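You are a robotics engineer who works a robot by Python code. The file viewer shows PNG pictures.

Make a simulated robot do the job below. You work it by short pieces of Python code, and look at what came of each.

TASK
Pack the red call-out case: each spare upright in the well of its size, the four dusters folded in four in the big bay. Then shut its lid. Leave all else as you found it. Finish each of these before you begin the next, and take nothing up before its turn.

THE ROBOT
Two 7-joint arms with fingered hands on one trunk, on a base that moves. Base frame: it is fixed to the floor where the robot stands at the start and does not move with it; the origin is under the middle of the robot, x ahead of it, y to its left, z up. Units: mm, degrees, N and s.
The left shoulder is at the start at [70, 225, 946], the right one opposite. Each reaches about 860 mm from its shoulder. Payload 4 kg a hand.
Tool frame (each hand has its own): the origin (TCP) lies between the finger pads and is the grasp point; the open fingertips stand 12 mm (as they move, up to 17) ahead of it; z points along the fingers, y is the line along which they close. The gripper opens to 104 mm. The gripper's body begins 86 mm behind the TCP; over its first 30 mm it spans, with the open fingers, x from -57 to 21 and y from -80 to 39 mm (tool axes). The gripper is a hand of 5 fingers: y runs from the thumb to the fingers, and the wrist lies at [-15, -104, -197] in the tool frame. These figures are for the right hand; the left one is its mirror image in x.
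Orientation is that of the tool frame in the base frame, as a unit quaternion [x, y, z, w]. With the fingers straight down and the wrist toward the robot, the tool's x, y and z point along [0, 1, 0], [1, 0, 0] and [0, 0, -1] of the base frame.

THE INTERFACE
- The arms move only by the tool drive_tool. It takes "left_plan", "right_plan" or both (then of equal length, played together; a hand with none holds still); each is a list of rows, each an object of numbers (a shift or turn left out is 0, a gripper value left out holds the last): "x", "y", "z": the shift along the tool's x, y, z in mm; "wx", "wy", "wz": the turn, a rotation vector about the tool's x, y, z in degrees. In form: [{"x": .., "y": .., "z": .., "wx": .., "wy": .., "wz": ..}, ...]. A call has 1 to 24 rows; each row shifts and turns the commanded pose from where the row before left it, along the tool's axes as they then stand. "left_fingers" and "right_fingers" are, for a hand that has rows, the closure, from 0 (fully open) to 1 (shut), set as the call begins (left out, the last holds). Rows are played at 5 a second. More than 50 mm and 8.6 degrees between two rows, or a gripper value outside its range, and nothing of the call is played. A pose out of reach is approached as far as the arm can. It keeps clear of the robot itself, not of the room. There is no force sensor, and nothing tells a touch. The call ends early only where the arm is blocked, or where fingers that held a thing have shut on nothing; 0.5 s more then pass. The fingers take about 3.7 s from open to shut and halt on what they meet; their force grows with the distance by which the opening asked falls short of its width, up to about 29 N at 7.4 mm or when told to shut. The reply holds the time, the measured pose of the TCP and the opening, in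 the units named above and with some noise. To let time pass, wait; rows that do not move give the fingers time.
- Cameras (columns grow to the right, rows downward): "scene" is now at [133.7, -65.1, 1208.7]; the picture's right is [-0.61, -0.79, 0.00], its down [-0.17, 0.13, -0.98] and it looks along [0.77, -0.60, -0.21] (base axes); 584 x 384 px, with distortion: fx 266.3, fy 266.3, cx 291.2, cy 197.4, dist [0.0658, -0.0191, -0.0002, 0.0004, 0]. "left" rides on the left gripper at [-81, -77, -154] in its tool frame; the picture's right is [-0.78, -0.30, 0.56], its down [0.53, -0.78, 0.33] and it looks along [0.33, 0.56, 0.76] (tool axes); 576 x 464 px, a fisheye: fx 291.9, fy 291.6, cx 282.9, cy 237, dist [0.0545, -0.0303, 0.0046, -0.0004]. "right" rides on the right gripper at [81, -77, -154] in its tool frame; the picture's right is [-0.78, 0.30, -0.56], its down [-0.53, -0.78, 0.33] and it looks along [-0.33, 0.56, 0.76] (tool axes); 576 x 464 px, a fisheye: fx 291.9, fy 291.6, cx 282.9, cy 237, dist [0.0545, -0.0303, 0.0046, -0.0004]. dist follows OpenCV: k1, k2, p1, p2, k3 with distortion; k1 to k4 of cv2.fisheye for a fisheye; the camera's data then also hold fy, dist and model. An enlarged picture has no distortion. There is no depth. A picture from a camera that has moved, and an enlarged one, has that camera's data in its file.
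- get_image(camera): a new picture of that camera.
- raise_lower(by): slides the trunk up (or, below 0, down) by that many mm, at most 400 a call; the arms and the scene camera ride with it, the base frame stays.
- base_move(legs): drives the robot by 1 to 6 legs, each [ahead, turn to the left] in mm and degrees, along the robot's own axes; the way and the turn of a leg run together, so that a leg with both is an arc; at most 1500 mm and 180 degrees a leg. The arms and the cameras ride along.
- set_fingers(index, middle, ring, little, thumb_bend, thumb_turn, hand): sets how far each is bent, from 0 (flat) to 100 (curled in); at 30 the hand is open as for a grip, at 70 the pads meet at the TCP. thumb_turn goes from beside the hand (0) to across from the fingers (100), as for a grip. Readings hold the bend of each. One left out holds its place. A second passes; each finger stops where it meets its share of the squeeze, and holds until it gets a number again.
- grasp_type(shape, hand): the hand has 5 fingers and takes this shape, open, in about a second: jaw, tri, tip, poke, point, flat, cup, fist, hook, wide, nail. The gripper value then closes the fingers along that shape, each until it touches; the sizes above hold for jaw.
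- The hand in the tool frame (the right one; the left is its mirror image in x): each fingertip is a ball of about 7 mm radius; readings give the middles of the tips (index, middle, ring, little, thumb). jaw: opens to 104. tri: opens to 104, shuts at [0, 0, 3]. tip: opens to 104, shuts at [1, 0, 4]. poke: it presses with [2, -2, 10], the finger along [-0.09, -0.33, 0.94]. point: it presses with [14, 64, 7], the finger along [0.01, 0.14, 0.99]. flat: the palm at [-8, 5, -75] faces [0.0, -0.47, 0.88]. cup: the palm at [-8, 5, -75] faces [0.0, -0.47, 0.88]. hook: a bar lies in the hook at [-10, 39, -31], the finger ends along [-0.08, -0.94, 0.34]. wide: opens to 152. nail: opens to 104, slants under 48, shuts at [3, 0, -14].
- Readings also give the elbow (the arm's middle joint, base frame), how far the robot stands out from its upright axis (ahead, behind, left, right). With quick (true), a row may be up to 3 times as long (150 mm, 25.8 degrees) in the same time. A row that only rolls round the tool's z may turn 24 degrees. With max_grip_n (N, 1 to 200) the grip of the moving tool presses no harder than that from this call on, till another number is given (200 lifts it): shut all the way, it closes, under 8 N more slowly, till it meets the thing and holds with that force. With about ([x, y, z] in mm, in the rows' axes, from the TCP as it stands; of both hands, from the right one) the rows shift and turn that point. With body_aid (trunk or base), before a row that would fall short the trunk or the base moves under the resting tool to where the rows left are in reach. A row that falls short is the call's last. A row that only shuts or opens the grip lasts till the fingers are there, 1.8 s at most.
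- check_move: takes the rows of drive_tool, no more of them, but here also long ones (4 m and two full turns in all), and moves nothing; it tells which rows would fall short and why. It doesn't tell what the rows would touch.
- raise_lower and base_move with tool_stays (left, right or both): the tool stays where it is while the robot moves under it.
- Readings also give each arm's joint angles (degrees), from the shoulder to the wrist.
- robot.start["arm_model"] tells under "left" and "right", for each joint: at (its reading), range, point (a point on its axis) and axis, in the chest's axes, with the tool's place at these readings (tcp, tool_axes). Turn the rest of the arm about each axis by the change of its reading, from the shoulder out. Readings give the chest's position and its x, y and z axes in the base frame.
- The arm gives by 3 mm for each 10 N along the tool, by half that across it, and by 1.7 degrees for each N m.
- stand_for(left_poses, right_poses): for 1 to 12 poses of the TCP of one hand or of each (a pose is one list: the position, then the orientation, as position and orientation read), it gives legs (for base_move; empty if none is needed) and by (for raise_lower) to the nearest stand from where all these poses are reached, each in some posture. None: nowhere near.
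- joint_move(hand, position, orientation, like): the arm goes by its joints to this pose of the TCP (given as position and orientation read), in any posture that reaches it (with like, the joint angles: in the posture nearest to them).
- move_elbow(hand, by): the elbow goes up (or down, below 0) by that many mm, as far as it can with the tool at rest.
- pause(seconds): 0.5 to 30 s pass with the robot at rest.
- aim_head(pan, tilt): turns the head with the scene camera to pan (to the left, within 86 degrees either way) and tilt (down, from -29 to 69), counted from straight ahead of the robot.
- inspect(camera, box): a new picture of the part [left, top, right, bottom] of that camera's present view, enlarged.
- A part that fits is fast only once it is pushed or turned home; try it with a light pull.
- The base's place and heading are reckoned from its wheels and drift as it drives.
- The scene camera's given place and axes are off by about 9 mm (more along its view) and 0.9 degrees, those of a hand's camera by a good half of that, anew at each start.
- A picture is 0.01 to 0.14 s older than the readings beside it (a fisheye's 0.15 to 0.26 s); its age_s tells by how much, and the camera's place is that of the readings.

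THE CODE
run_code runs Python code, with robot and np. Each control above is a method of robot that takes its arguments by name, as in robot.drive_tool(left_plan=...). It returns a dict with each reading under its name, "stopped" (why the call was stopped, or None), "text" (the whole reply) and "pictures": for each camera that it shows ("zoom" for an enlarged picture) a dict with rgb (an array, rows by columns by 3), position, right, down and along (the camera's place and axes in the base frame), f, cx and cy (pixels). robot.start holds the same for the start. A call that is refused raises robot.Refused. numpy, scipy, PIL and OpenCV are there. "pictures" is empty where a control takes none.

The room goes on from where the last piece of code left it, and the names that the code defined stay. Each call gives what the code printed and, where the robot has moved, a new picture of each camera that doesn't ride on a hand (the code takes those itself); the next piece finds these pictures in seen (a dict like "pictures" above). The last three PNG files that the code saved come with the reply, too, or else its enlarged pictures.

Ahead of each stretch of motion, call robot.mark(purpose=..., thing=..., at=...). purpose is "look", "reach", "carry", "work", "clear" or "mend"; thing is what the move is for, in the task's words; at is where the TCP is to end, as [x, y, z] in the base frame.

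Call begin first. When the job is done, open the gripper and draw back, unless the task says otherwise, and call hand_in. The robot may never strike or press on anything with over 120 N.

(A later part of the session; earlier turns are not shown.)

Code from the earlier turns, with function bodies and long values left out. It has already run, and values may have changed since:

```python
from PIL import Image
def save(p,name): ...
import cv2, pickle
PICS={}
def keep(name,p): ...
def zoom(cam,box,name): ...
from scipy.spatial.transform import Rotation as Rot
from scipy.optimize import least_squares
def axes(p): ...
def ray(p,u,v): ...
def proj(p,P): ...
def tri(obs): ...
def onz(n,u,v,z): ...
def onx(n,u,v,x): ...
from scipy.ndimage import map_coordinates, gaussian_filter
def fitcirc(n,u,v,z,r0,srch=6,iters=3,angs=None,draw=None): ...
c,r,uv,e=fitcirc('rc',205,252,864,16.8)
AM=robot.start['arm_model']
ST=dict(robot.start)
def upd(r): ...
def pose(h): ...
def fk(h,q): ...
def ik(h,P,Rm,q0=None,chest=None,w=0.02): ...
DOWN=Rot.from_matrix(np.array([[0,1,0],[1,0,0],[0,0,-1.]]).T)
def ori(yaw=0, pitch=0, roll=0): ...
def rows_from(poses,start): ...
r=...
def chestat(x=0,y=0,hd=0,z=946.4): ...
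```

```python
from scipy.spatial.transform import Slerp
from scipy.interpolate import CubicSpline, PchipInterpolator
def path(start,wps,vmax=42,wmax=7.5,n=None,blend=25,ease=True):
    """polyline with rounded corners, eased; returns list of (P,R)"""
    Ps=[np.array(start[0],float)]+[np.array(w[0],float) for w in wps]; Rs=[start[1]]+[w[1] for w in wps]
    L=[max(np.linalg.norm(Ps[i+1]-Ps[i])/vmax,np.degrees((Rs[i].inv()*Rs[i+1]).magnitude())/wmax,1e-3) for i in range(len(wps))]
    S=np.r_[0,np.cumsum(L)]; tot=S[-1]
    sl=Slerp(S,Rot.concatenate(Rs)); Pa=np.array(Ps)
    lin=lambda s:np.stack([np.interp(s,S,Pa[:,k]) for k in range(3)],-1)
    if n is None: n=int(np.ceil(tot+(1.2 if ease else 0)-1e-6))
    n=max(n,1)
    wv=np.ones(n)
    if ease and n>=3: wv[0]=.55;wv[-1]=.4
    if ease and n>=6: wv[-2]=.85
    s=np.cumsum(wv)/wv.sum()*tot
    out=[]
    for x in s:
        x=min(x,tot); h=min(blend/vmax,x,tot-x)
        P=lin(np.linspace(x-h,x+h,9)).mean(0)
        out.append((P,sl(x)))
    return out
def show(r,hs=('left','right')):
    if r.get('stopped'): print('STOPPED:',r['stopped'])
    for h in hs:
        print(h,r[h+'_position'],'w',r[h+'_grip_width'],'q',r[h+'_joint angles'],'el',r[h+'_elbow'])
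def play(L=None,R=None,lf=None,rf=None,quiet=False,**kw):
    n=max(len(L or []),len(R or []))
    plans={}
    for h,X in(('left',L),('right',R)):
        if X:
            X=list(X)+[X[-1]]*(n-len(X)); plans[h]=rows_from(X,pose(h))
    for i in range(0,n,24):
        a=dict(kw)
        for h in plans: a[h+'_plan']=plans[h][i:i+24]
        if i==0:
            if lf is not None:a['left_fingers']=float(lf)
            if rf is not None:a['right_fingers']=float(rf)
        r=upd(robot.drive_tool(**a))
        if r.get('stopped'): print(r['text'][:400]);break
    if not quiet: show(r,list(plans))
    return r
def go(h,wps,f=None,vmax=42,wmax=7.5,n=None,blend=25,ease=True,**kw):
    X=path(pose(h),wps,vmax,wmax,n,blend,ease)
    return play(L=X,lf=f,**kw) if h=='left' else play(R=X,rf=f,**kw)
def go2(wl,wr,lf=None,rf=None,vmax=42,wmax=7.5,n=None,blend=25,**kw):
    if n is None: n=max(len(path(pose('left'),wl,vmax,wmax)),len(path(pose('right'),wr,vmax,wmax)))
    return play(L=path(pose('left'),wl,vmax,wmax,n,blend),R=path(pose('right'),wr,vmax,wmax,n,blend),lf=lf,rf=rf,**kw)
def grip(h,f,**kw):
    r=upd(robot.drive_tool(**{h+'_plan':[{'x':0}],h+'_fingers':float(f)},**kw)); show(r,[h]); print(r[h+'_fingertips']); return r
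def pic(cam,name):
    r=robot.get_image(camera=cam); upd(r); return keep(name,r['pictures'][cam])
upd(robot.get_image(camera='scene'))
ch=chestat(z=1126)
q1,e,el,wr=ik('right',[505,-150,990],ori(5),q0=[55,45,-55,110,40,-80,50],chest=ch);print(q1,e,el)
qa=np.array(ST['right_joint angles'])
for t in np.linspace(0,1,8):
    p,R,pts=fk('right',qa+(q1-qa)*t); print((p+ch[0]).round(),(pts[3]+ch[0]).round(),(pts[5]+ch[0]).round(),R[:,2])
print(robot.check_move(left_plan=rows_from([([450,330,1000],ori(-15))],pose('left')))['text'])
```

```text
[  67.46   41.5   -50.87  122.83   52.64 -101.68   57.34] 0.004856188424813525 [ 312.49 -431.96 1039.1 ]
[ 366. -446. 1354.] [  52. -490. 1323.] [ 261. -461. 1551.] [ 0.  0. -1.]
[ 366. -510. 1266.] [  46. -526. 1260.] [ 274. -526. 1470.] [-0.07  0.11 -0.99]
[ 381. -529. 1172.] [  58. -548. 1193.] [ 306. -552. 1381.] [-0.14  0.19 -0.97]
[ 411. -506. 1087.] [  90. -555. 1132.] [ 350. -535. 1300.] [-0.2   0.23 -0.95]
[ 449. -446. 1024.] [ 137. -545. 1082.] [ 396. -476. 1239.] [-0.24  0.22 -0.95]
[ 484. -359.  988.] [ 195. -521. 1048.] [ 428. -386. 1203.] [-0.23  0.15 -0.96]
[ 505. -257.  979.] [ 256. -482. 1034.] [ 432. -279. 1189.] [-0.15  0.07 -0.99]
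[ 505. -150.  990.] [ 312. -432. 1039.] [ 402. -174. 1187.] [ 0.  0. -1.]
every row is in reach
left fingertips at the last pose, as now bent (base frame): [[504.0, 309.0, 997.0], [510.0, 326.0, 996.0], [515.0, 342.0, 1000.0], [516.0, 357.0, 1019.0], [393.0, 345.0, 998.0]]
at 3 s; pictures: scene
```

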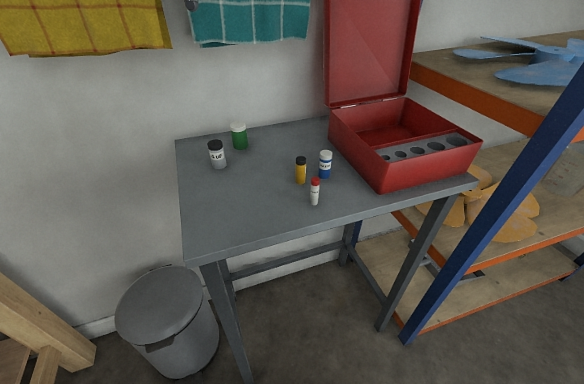

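```python
def simj(qa,q1,ch,h='right'):
    for t in np.linspace(0,1,8):
        p,R,pts=fk(h,qa+(q1-qa)*t); c=R@np.array([-58,74,0])+p+ch[0]; cam=R@np.array([81,-77,-154])+p+ch[0]
        print((p+ch[0]).round(),'el',(pts[3]+ch[0]).round(),'wr',(pts[5]+ch[0]).round(),'corner',c.round(),'cam',cam.round())
qa=np.array(ST['right_joint angles'])
for P0,yaw0 in [([400,-280,1120],10),([430,-250,1130],20)]:
    qs,e,el,wr=ik('right',P0,ori(yaw0),q0=qa,chest=chestat()); print(qs,e,el)
    q1,e,el,wr=ik('right',[500,-150,960],ori(5),q0=[55,45,-55,110,40,-80,50],chest=ch);print(q1,e,el)
    simj(qs,q1,ch)
# post edges
for n,u,v in [('s0',360,300),('s0',383,300),('s0',378,10),('s0',404,10),('s2',520,170),('s2',535,175)]:
    print(n,onx(n,u,v,465),onx(n,u,v,505))
```

```text
[  2.98 130.45  40.87  99.32 127.43 -81.52  24.37] 0.004848821571301729 [  73.28 -467.41 1171.13]
[ 63.29  42.78 -52.32 124.72  49.09 -98.99  58.2 ] 0.00437543438091802 [ 301.3  -437.47 1023.36]
[ 400. -280. 1300.] el [  73. -467. 1351.] wr [ 300. -313. 1497.] corner [ 483. -324. 1300.] cam [ 310. -214. 1454.]
[ 403. -377. 1246.] el [  54. -512. 1289.] wr [ 300. -401. 1444.] corner [ 473. -439. 1241.] cam [ 332. -304. 1407.]
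[ 408. -430. 1170.] el [  56. -542. 1220.] wr [ 313. -455. 1371.] corner [ 468. -501. 1156.] cam [ 357. -361. 1340.]
[ 423. -436. 1089.] el [  79. -554. 1151.] wr [ 340. -466. 1295.] corner [ 478. -509. 1067.] cam [ 387. -373. 1265.]
[ 447. -400. 1020.] el [ 121. -549. 1091.] wr [ 374. -433. 1229.] corner [ 502. -472.  995.] cam [ 419. -339. 1198.]
[ 474. -332.  975.] el [ 178. -527. 1047.] wr [ 404. -365. 1185.] corner [ 535. -400.  952.] cam [ 441. -268. 1151.]
[ 494. -245.  956.] el [ 241. -489. 1024.] wr [ 414. -273. 1164.] corner [ 564. -306.  942.] cam [ 442. -175. 1125.]
[ 500. -150.  960.] el [ 301. -437. 1023.] wr [ 397. -174. 1157.] corner [ 579. -201.  960.] cam [ 416.  -76. 1114.]
[ -5.12 134.4   45.4   92.65 132.33 -78.47  14.5 ] 0.0028670293379605026 [ 105.33 -450.59 1185.44]
[ 63.29  42.78 -52.32 124.72  49.09 -98.99  58.2 ] 0.00437543438091802 [ 301.3  -437.47 1023.36]
[ 430. -250. 1310.] el [ 105. -451. 1365.] wr [ 337. -300. 1507.] corner [ 519. -279. 1310.] cam [ 330. -200. 1464.]
[ 425. -368. 1259.] el [  72. -501. 1307.] wr [ 325. -401. 1457.] corner [ 502. -421. 1254.] cam [ 346. -301. 1419.]
[ 419. -437. 1179.] el [  61. -536. 1236.] wr [ 327. -466. 1381.] corner [ 484. -503. 1166.] cam [ 364. -369. 1348.]
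[ 425. -451. 1091.] el [  75. -553. 1162.] wr [ 346. -484. 1298.] corner [ 482. -522. 1068.] cam [ 390. -389. 1267.]
[ 445. -416. 1015.] el [ 114. -551. 1096.] wr [ 378. -452. 1226.] corner [ 501. -487.  989.] cam [ 420. -357. 1194.]
[ 472. -345.  967.] el [ 170. -530. 1048.] wr [ 408. -379. 1179.] corner [ 533. -412.  942.] cam [ 443. -282. 1145.]
[ 494. -251.  950.] el [ 236. -491. 1023.] wr [ 418. -280. 1159.] corner [ 563. -313.  934.] cam [ 445. -182. 1121.]
[ 500. -150.  960.] el [ 301. -437. 1023.] wr [ 397. -174. 1157.] corner [ 579. -201.  960.] cam [ 416.  -76. 1114.]
s0 [ 465.   -516.65  855.68] [ 505.   -571.17  813.06]
s0 [ 465.   -607.57  819.92] [ 505.   -673.07  772.98]
s0 [ 465.   -513.34 1424.19] [ 505.   -567.45 1450.21]
s0 [ 465.   -592.32 1442.76] [ 505.   -655.97 1471.02]
s2 [ 465.   -530.04  845.96] [ 505.   -593.12  807.61]
s2 [ 465.   -575.37  826.76] [ 505.   -644.05  786.04]
at 3 s; pictures: none, as the robot has not moved
```

```python
def clear(qa,q1,ch):
    m=1e9;zm=1e9
    for t in np.linspace(0,1,25):
        p,R,pts=fk('right',qa+(q1-qa)*t)
        for c in ([-58,74,0],[-58,40,-100],[-58,-68,0]):
            c=R@np.array(c)+p+ch[0]; m=min(m,np.hypot(c[0]-465,c[1]+535)); zm=min(zm,c[2])
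    return round(m),round(zm)
for P0,yaw0 in [([360,-250,1100],20),([370,-230,1060],30),([400,-220,1080],30),([360,-280,1100],10)]:
  qs,e0,el,wr=ik('right',P0,ori(yaw0),q0=qa,chest=chestat())
  for P1,yaw1 in [([490,-150,980],10),([470,-140,1000],20),([450,-150,1010],20)]:
    q1,e,el,wr=ik('right',P1,ori(yaw1),q0=[45,55,-45,120,40,-80,50],chest=ch)
    print(P0,yaw0,P1,yaw1,round(e0,1),round(e,1),qs.round(),q1.round(),clear(qs,q1,ch))
```

```text
[360, -250, 1100] 20 [490, -150, 980] 10 0.0 0.0 [  7. 126.  43. 108. 132. -80.  22.] [  62.   42.  -46.  126.   52. -101.   52.] (66, 968)
[360, -250, 1100] 20 [470, -140, 1000] 20 0.0 0.0 [  7. 126.  43. 108. 132. -80.  22.] [ 64.  43. -44. 128.  60. -99.  46.] (82, 990)
[360, -250, 1100] 20 [450, -150, 1010] 20 0.0 0.0 [  7. 126.  43. 108. 132. -80.  22.] [  65.   46.  -42.  132.   64. -101.   48.] (93, 1001)
[370, -230, 1060] 30 [490, -150, 980] 10 0.0 0.0 [  2. 123.  43. 113. 132. -74.  16.] [  62.   42.  -46.  126.   52. -101.   52.] (96, 966)
[370, -230, 1060] 30 [470, -140, 1000] 20 0.0 0.0 [  2. 123.  43. 113. 132. -74.  16.] [ 64.  43. -44. 128.  60. -99.  46.] (112, 988)
[370, -230, 1060] 30 [450, -150, 1010] 20 0.0 0.0 [  2. 123.  43. 113. 132. -74.  16.] [  65.   46.  -42.  132.   64. -101.   48.] (121, 999)
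[400, -220, 1080] 30 [490, -150, 980] 10 0.0 0.0 [ -4. 129.  46. 106. 133. -73.  13.] [  62.   42.  -46.  126.   52. -101.   52.] (69, 959)
[400, -220, 1080] 30 [470, -140, 1000] 20 0.0 0.0 [ -4. 129.  46. 106. 133. -73.  13.] [ 64.  43. -44. 128.  60. -99.  46.] (85, 982)
[400, -220, 1080] 30 [450, -150, 1010] 20 0.0 0.0 [ -4. 129.  46. 106. 133. -73.  13.] [  65.   46.  -42.  132.   64. -101.   48.] (95, 993)
[360, -280, 1100] 10 [490, -150, 980] 10 0.0 0.0 [ 10. 125.  39. 108. 127. -84.  29.] [  62.   42.  -46.  126.   52. -101.   52.] (56, 969)
[360, -280, 1100] 10 [470, -140, 1000] 20 0.0 0.0 [ 10. 125.  39. 108. 127. -84.  29.] [ 64.  43. -44. 128.  60. -99.  46.] (72, 991)
[360, -280, 1100] 10 [450, -150, 1010] 20 0.0 0.0 [ 10. 125.  39. 108. 127. -84.  29.] [  65.   46.  -42.  132.   64. -101.   48.] (82, 1002)
at 3 s; pictures: none, as the robot has not moved
```

```python
robot.mark(purpose='reach',thing='spare (fuses)',at=[490,-150,980])
r=go2([([450,330,1000],ori(-15))],[([370,-230,1060],ori(30))])
pic('right','r1');pic('left','l1');pic('scene','s3')
r=upd(robot.raise_lower(by=180)); show(r); print(r['chest position'])
pic('right','r2');pic('left','l2');pic('scene','s4');
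```

```text
left [449.6, 330.3, 1000.1] w 103.7 q [108.6, 71.9, -62.7, 109.1, 95.5, -96.4, 24.8] el [180.1, 533.0, 994.0]
right [370.4, -229.8, 1059.7] w 103.7 q [1.9, 123.4, 43.4, 113.6, 131.6, -73.4, 15.8] el [78.0, -493.0, 1141.0]
left [450.2, 330.9, 1179.3] w 103.7 q [111.2, 72.1, -65.7, 108.9, 96.1, -95.6, 24.7] el [178.0, 533.0, 1177.0]
right [370.0, -229.8, 1239.0] w 103.7 q [1.8, 123.2, 43.6, 113.6, 131.6, -73.6, 15.9] el [78.0, -494.0, 1319.0]
[0.3, 0.1, 1126.1]
at 8 s; pictures: scene, r2.png, l2.png, s4.png
```

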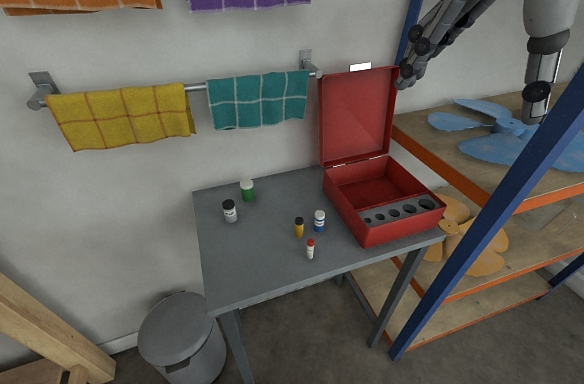

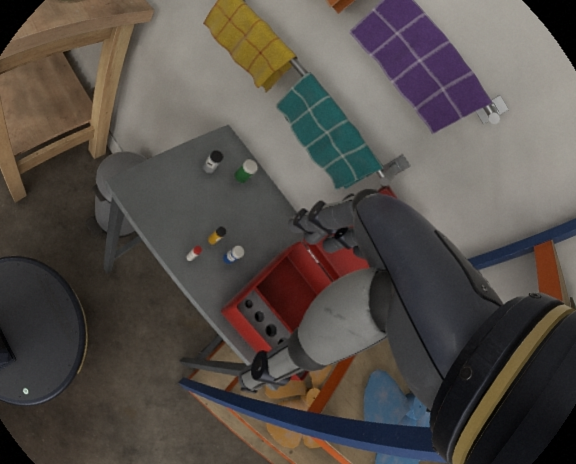

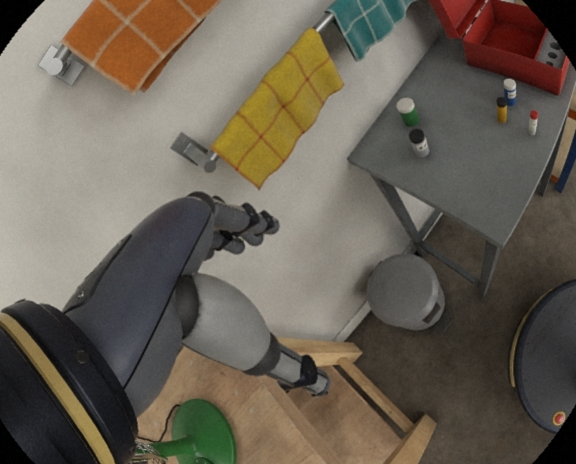

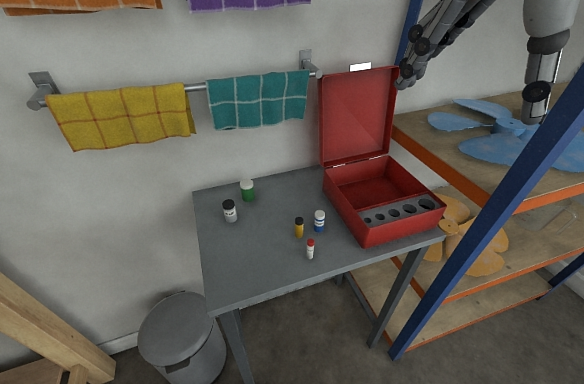

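```python
print({k:v for k,v in PICS['ra'].items() if k!='rgb'}); print({k:v for k,v in PICS['r0'].items() if k!='rgb'})
def zoomq(cam,box,name):
    r=robot.inspect(camera=cam,box=[int(round(b)) for b in box]); p=r['pictures']['zoom']; p['cam']=cam; PICS[name]=p; return p
def zat(cam,P,half,name,base=None):
    b=base or robot.get_image(camera=cam)['pictures'][cam]
    u,v=proj(b,P)[0]; H,Wd=b['rgb'].shape[:2]
    hx,hy=(half*1.5,half) if cam=='scene' else (half,half)
    u=min(max(u,hx),Wd-hx);v=min(max(v,hy),H-hy)
    return zoomq(cam,[u-hx,v-hy,u+hx,v+hy],name)
def sheet(names,fn,cols=3,marks=None):
    ims=[]
    for n in names:
        a=np.array(PICS[n]['rgb']).astype(np.uint8).copy()
        if marks and n in marks:
            for m in marks[n]:
                for u,v in np.atleast_2d(m):
                    if abs(u)<5000 and abs(v)<5000: cv2.circle(a,(int(round(u*8)),int(round(v*8))),8,(255,0,255),-1,cv2.LINE_AA,3)
        cv2.putText(a,n,(4,16),0,.55,(255,255,0),1); ims.append(a)
    h=max(a.shape[0] for a in ims);w=max(a.shape[1] for a in ims);cols=min(cols,len(ims))
    S=np.zeros((h*int(np.ceil(len(ims)/cols)),w*cols,3),np.uint8)
    for i,a in enumerate(ims): S[(i//cols)*h:(i//cols)*h+a.shape[0],(i%cols)*w:(i%cols)*w+a.shape[1]]=a
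    Image.fromarray(S).save(fn)
zat('scene',[555,-150,840],32,'s4a');zat('scene',[550,-380,864],32,'s4b');zat('scene',[715,10,840],32,'s4c')
zat('right',[555,-150,840],48,'r2a');zat('right',[545,-330,864],48,'r2b');zat('right',[715,10,840],48,'r2c')
zat('left',[555,-150,840],48,'l2a');zat('left',[715,10,840],48,'l2c')
sheet(['s4a','s4b','s4c'],'a.png');sheet(['r2a','r2b','r2c','l2a','l2c'],'b.png')
```

```text
{'position': array([ 289.7, -365.5, 1327.1]), 'right': array([ 0.29, -0.78,  0.56]), 'down': array([-0.78, -0.53, -0.33]), 'along': array([ 0.56, -0.33, -0.76]), 'f': 644.9, 'cx': 877.2, 'cy': 683.4, 'age_s': 0.234}
{'position': array([ 289.7, -365.5, 1327.1]), 'right': array([ 0.29, -0.78,  0.56]), 'down': array([-0.78, -0.53, -0.33]), 'along': array([ 0.56, -0.33, -0.76]), 'f': 291.9, 'cx': 282.9, 'cy': 237.0, 'fy': 291.6, 'dist': array([ 0.05, -0.03,  0.  , -0.  ]), 'model': 'fisheye', 'age_s': 0.236}
at 8 s; pictures: a.png, b.png
```

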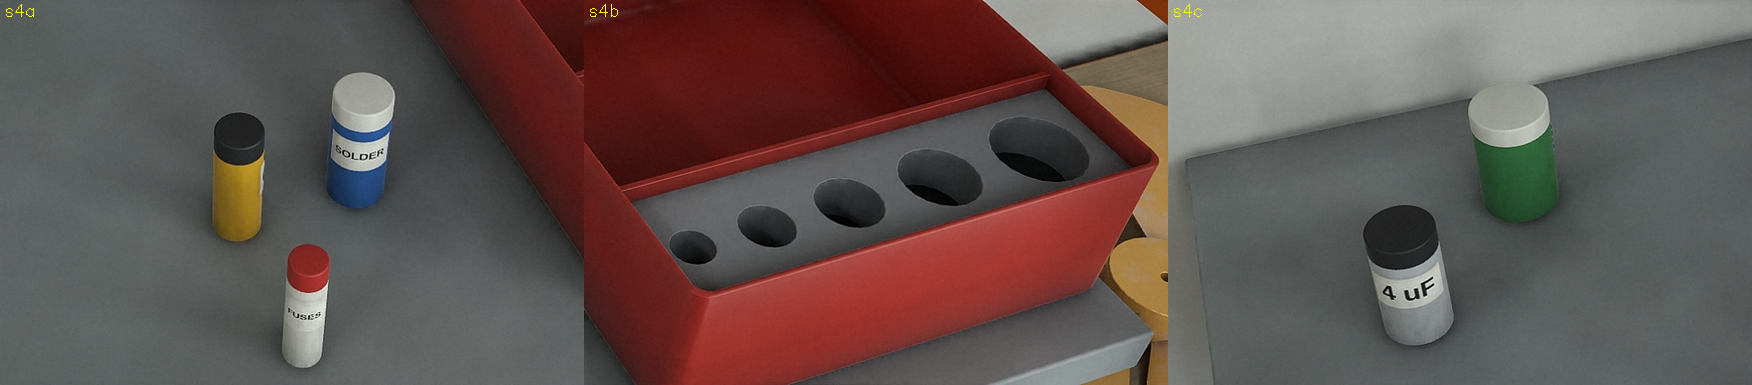

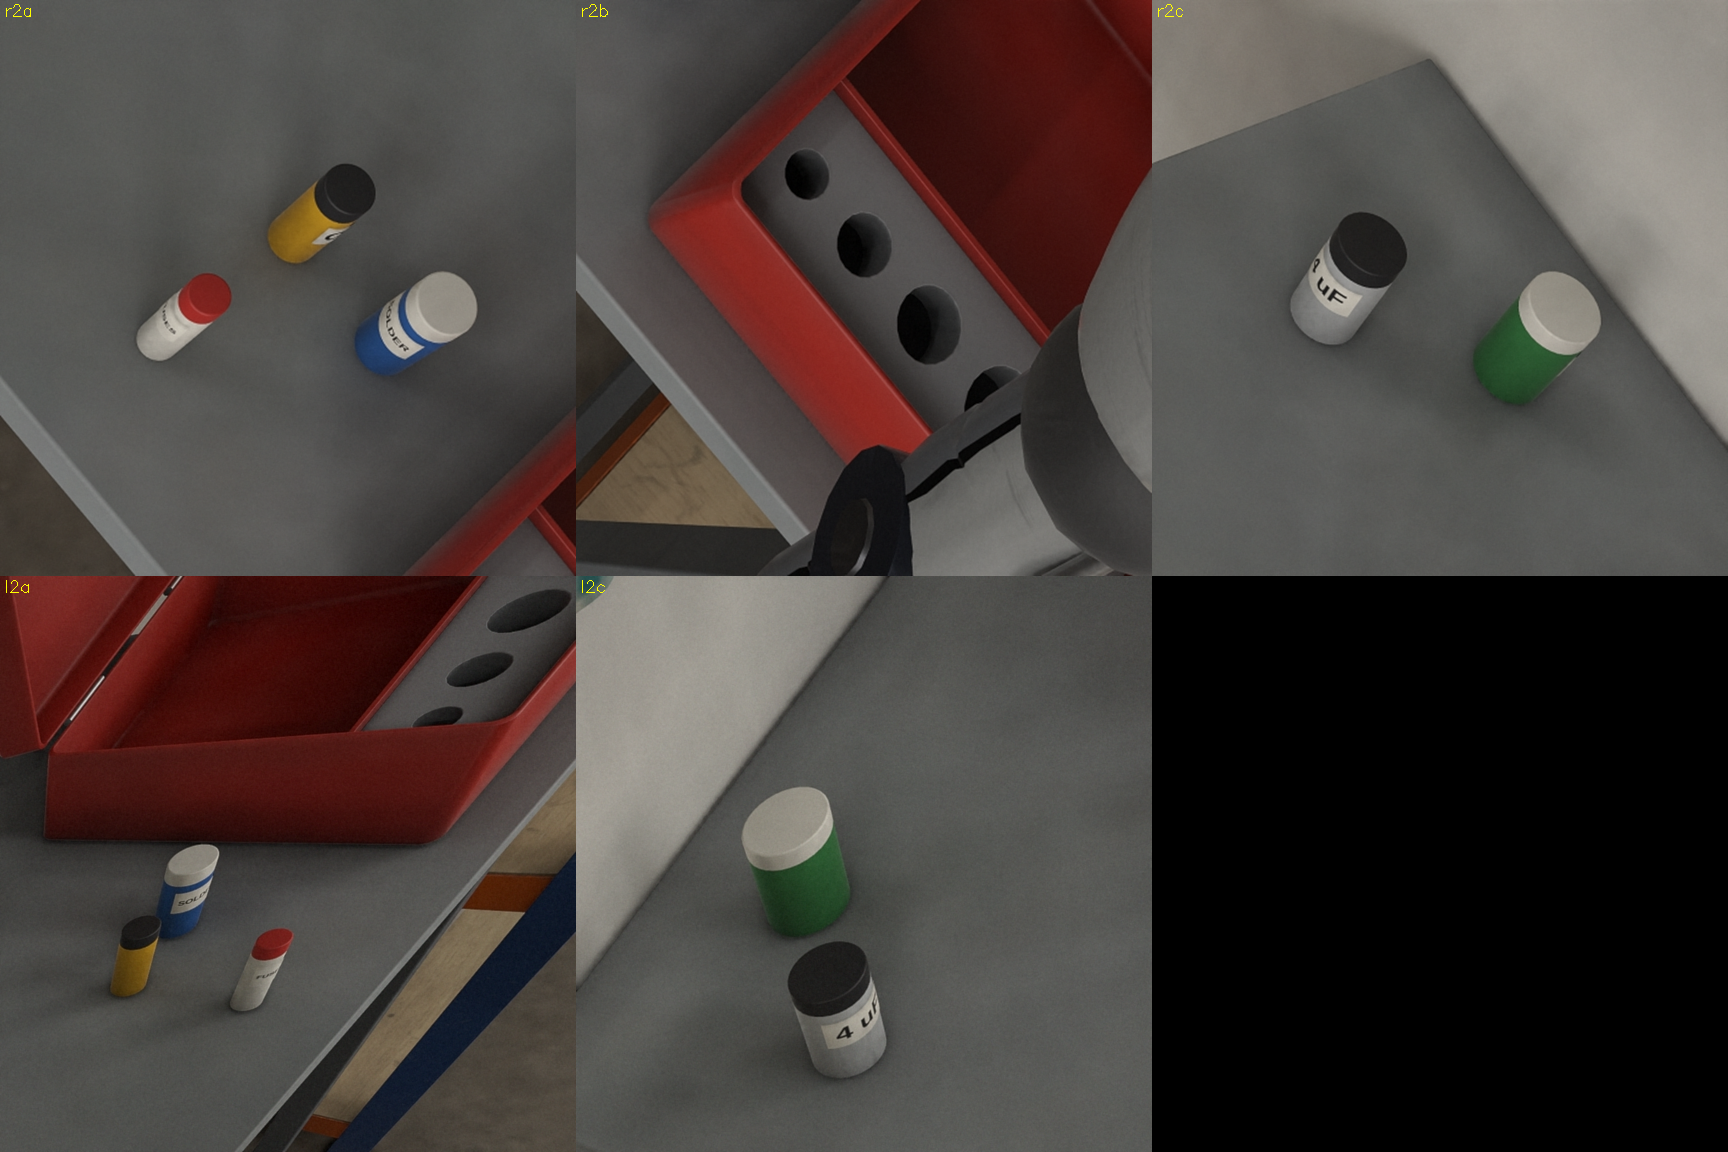

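```python
robot.mark(purpose='reach',thing='spare (fuses)',at=[490,-150,980])
r=upd(robot.joint_move(hand='right',position=[490,-150,980],orientation=ori(10).as_quat().tolist(),like=[62,42,-46,126,52,-101,52])); show(r); print(r['t'],r['chest position'])
r=upd(robot.grasp_type(shape='tri',hand='right')); print(r['right_fingertips'],r['right_bend'],r['right_grip_width'])
pic('right','r3');pic('scene','s5')
zat('right',[511,-140,840],48,'r3a');zat('right',[585,-155,840],55,'r3b');zat('right',[715,10,840],48,'r3c');zat('right',[545,-330,864],60,'r3d')
sheet(['r3a','r3b','r3c','r3d'],'b.png',2)
```

```text
left [449.9, 330.3, 1180.2] w 103.7 q [111.2, 72.0, -65.6, 108.9, 96.1, -95.7, 24.7] el [178.0, 533.0, 1177.0]
right [490.5, -149.9, 979.7] w 103.7 q [63.3, 42.9, -47.9, 126.0, 53.1, -100.0, 53.0] el [301.0, -439.0, 1025.0]
11.5 [0.1, -0.0, 1126.1]
[[8.5, 58.8, 2.7], [-9.7, 58.4, 4.1], [-25.1, -7.8, -51.3], [-36.1, -9.2, -55.0], [0.1, -58.6, 1.7]] [31.0, 30.0, 92.0, 92.0, 30.0, 97.0] 102.2
at 12 s; pictures: scene, r3.png, s5.png, b.png
```

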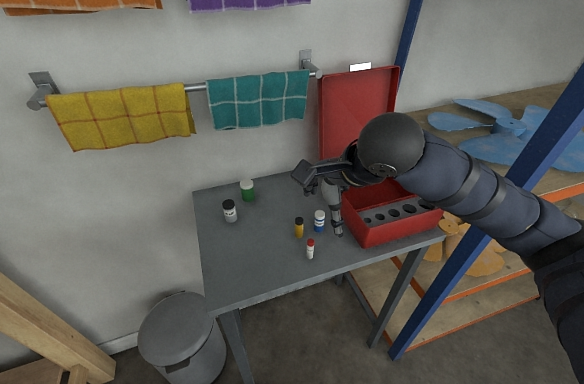

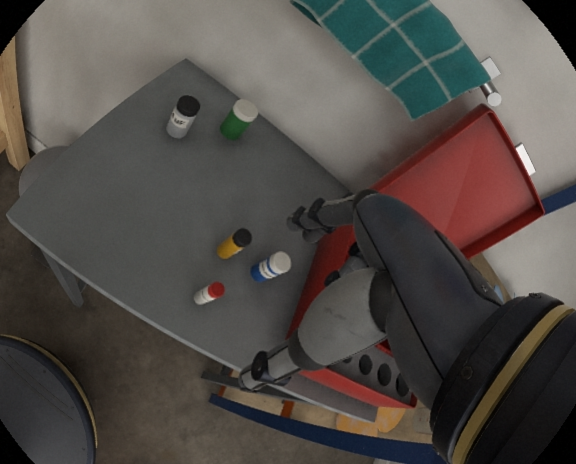

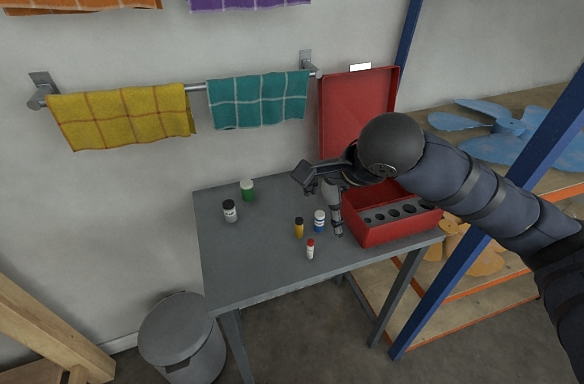

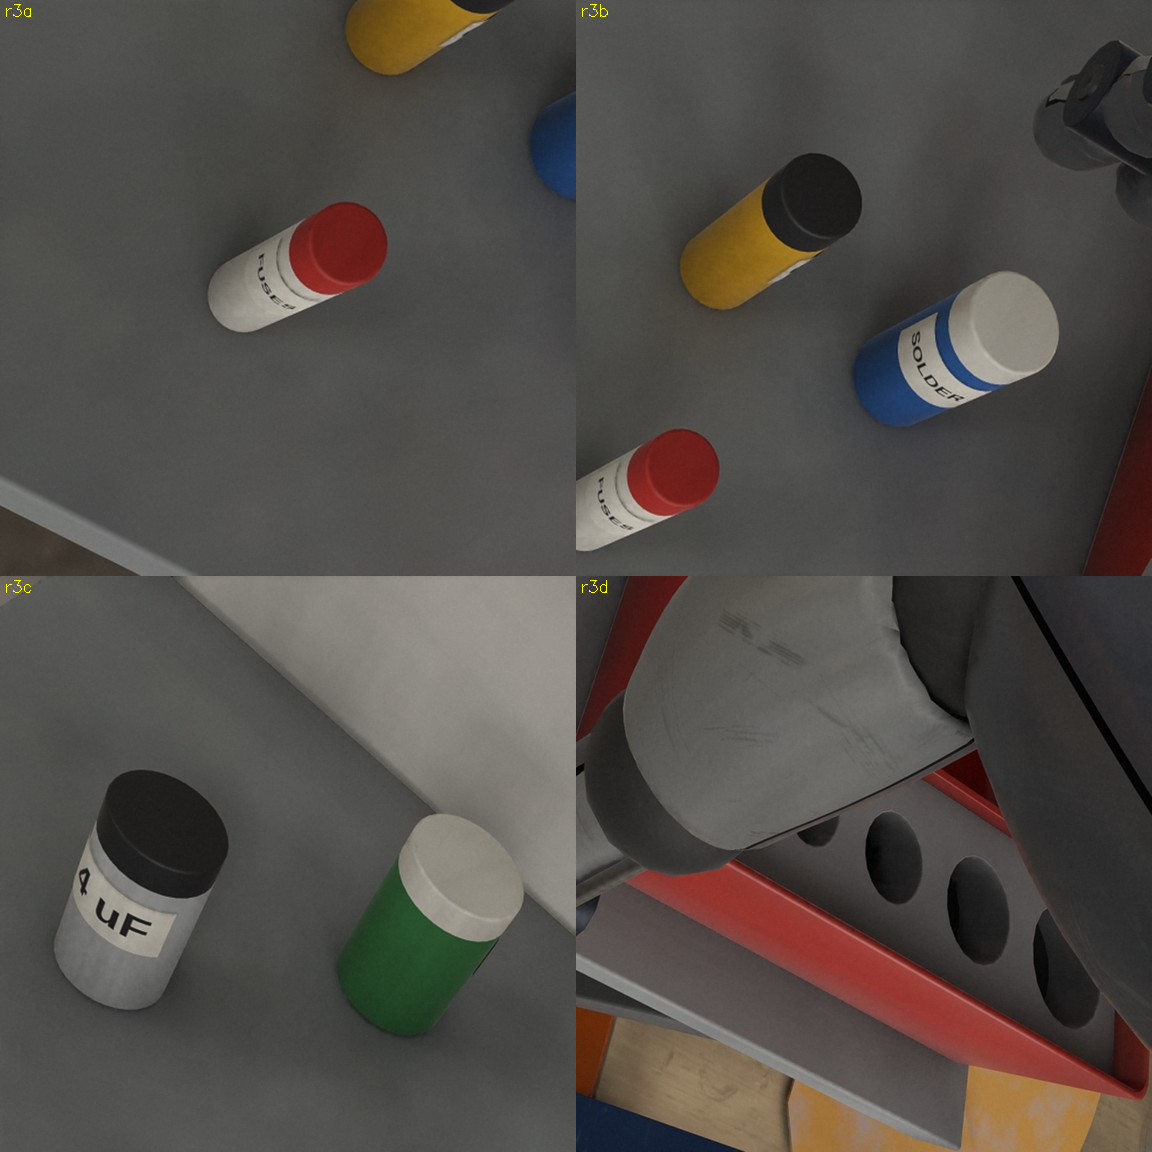

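```python
CAL={'scene':np.zeros(6),'left':np.zeros(6),'right':np.zeros(6)}
def camof(n): return {'s':'scene','l':'left','r':'right'}[n[0]]
def cp(n,cal=None,extra=None):
    p=dict(PICS[n]); c=np.array((cal or CAL)[p.get('cam') or camof(n)])
    if extra is not None: c=c+extra
    if '_R' not in PICS[n]: PICS[n]['_R']=axes(p)
    R=PICS[n]['_R']; R2=R@Rot.from_rotvec(np.radians(c[3:])).as_matrix()
    p['position']=np.array(p['position'])+R@c[:3]; p['right'],p['down'],p['along']=R2.T
    return p
OBJ={'fuse':[511,-140,7.8,855.5],'yel':[581.5,-129,10.3,855.5],'sold':[590.5,-185,12.7,855.5],'cap':[676.3,39,15.5,856],'green':[751,-15,18.5,856],
 'w1':[538,-288,9.1,864],'w2':[542.6,-322.8,11.6,864],'w3':[549,-363,14.1,864],'w4':[555,-407.5,16.8,864],'w5':[562,-458,20,864]}
ZT=798.
def samples(k,o,camp):
    # (angle, height fraction, shrink)
    if k[0]=='w': return np.array([(a,1,0) for a in np.radians(np.arange(0,360,10))])
    d=camp[:2]-np.array(o[:2]); a0=np.arctan2(d[1],d[0]); da=np.arccos(min(o[2]/np.linalg.norm(d),1))
    S=[(a0+np.pi+t,1,.3) for t in np.radians(np.linspace(-75,75,11))]+[(a0+t,0,.3) for t in np.radians(np.linspace(-75,75,11))]
    S+=[(a0+s*da,h,0) for s in(-1,1) for h in np.linspace(.1,.95,9)]
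    return np.array(S)
def mpts(k,o,zt,S,grow=0):
    r=o[2]-S[:,2]+grow
    z=zt+(o[3]-zt)*S[:,1]+np.where(S[:,1]>.99,-1,1)*S[:,2]
    return np.c_[o[0]+r*np.cos(S[:,0]),o[1]+r*np.sin(S[:,0]),z]
def smooth(n):
    if '_im' not in PICS[n]: PICS[n]['_im']=gaussian_filter(np.asarray(PICS[n]['rgb']).astype(float),(0.9,0.9,0))
    return PICS[n]['_im']
def gradn(im,q,nr):
    a=q+nr*.7;b=q-nr*.7
    return np.linalg.norm(np.stack([map_coordinates(im[:,:,k],[a[...,1],a[...,0]],order=1,mode='nearest')-map_coordinates(im[:,:,k],[b[...,1],b[...,0]],order=1,mode='nearest') for k in range(3)],-1),axis=-1)
def normals(p,k,o,zt,S):
    q=proj(p,mpts(k,o,zt,S)); S2=S.copy(); side=(S[:,1]>.01)&(S[:,1]<.99)
    S2[~side,0]+=.02; S2[side,1]+=.005
    t=proj(p,mpts(k,o,zt,S2))-q; t/=np.linalg.norm(t,axis=1)[:,None]
    return q,np.c_[-t[:,1],t[:,0]]
def measure(n,k,rng=25):
    p=cp(n);o=OBJ[k];im=smooth(n);S=samples(k,o,p['position']); q,nr=normals(p,k,o,ZT,S)
    g=np.arange(-rng,rng+1.); sh=np.stack(np.meshgrid(g,g),-1).reshape(-1,2)
    sc=np.sqrt(np.minimum(gradn(im,q[None]+sh[:,None],nr[None]),25)).sum(1); s0=sh[np.argmax(sc)]
    s=np.arange(-2.5,2.51,.2); xy=q[:,None]+s0+s[None,:,None]*nr[:,None]
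    G=gradn(im,xy,nr[:,None]); i=G.argmax(1); ok=(G.max(1)>2.5)&(i>0)&(i<len(s)-1)
    m=xy[np.arange(len(q)),i]; H,Wd=im.shape[:2]; ok&=(m[:,0]>1)&(m[:,0]<Wd-2)&(m[:,1]>1)&(m[:,1]<H-2)
    return dict(n=n,k=k,S=S[ok],m=m[ok],nr=nr[ok],s0=s0)
VIS={'sa':'fuse yel sold cap green','la':'fuse yel sold cap green','ra':'fuse yel sold cap green','sb':'w2 w3 w4 w5','rb':'w1 w2 w3 w4 w5','lb':'w1 w2',
 's4a':'fuse yel sold','s4b':'w1 w2 w3 w4 w5','s4c':'cap green','r2a':'fuse yel sold','r2b':'w1 w2 w3','r2c':'cap green','l2a':'fuse yel sold w2 w3','l2c':'cap green',
 'r3a':'fuse','r3b':'yel sold','r3c':'cap green','r3d':'w3 w4'}
MEAS=[measure(n,k) for n in VIS for k in VIS[n].split()]
mk={}
for M in MEAS: mk.setdefault(M['n'],[]).append(M['m'])
ns=list(VIS); sheet(ns[:9],'a.png',3,mk); sheet(ns[9:],'b.png',3,mk)
```

```text
at 12 s; pictures: a.png, b.png
```

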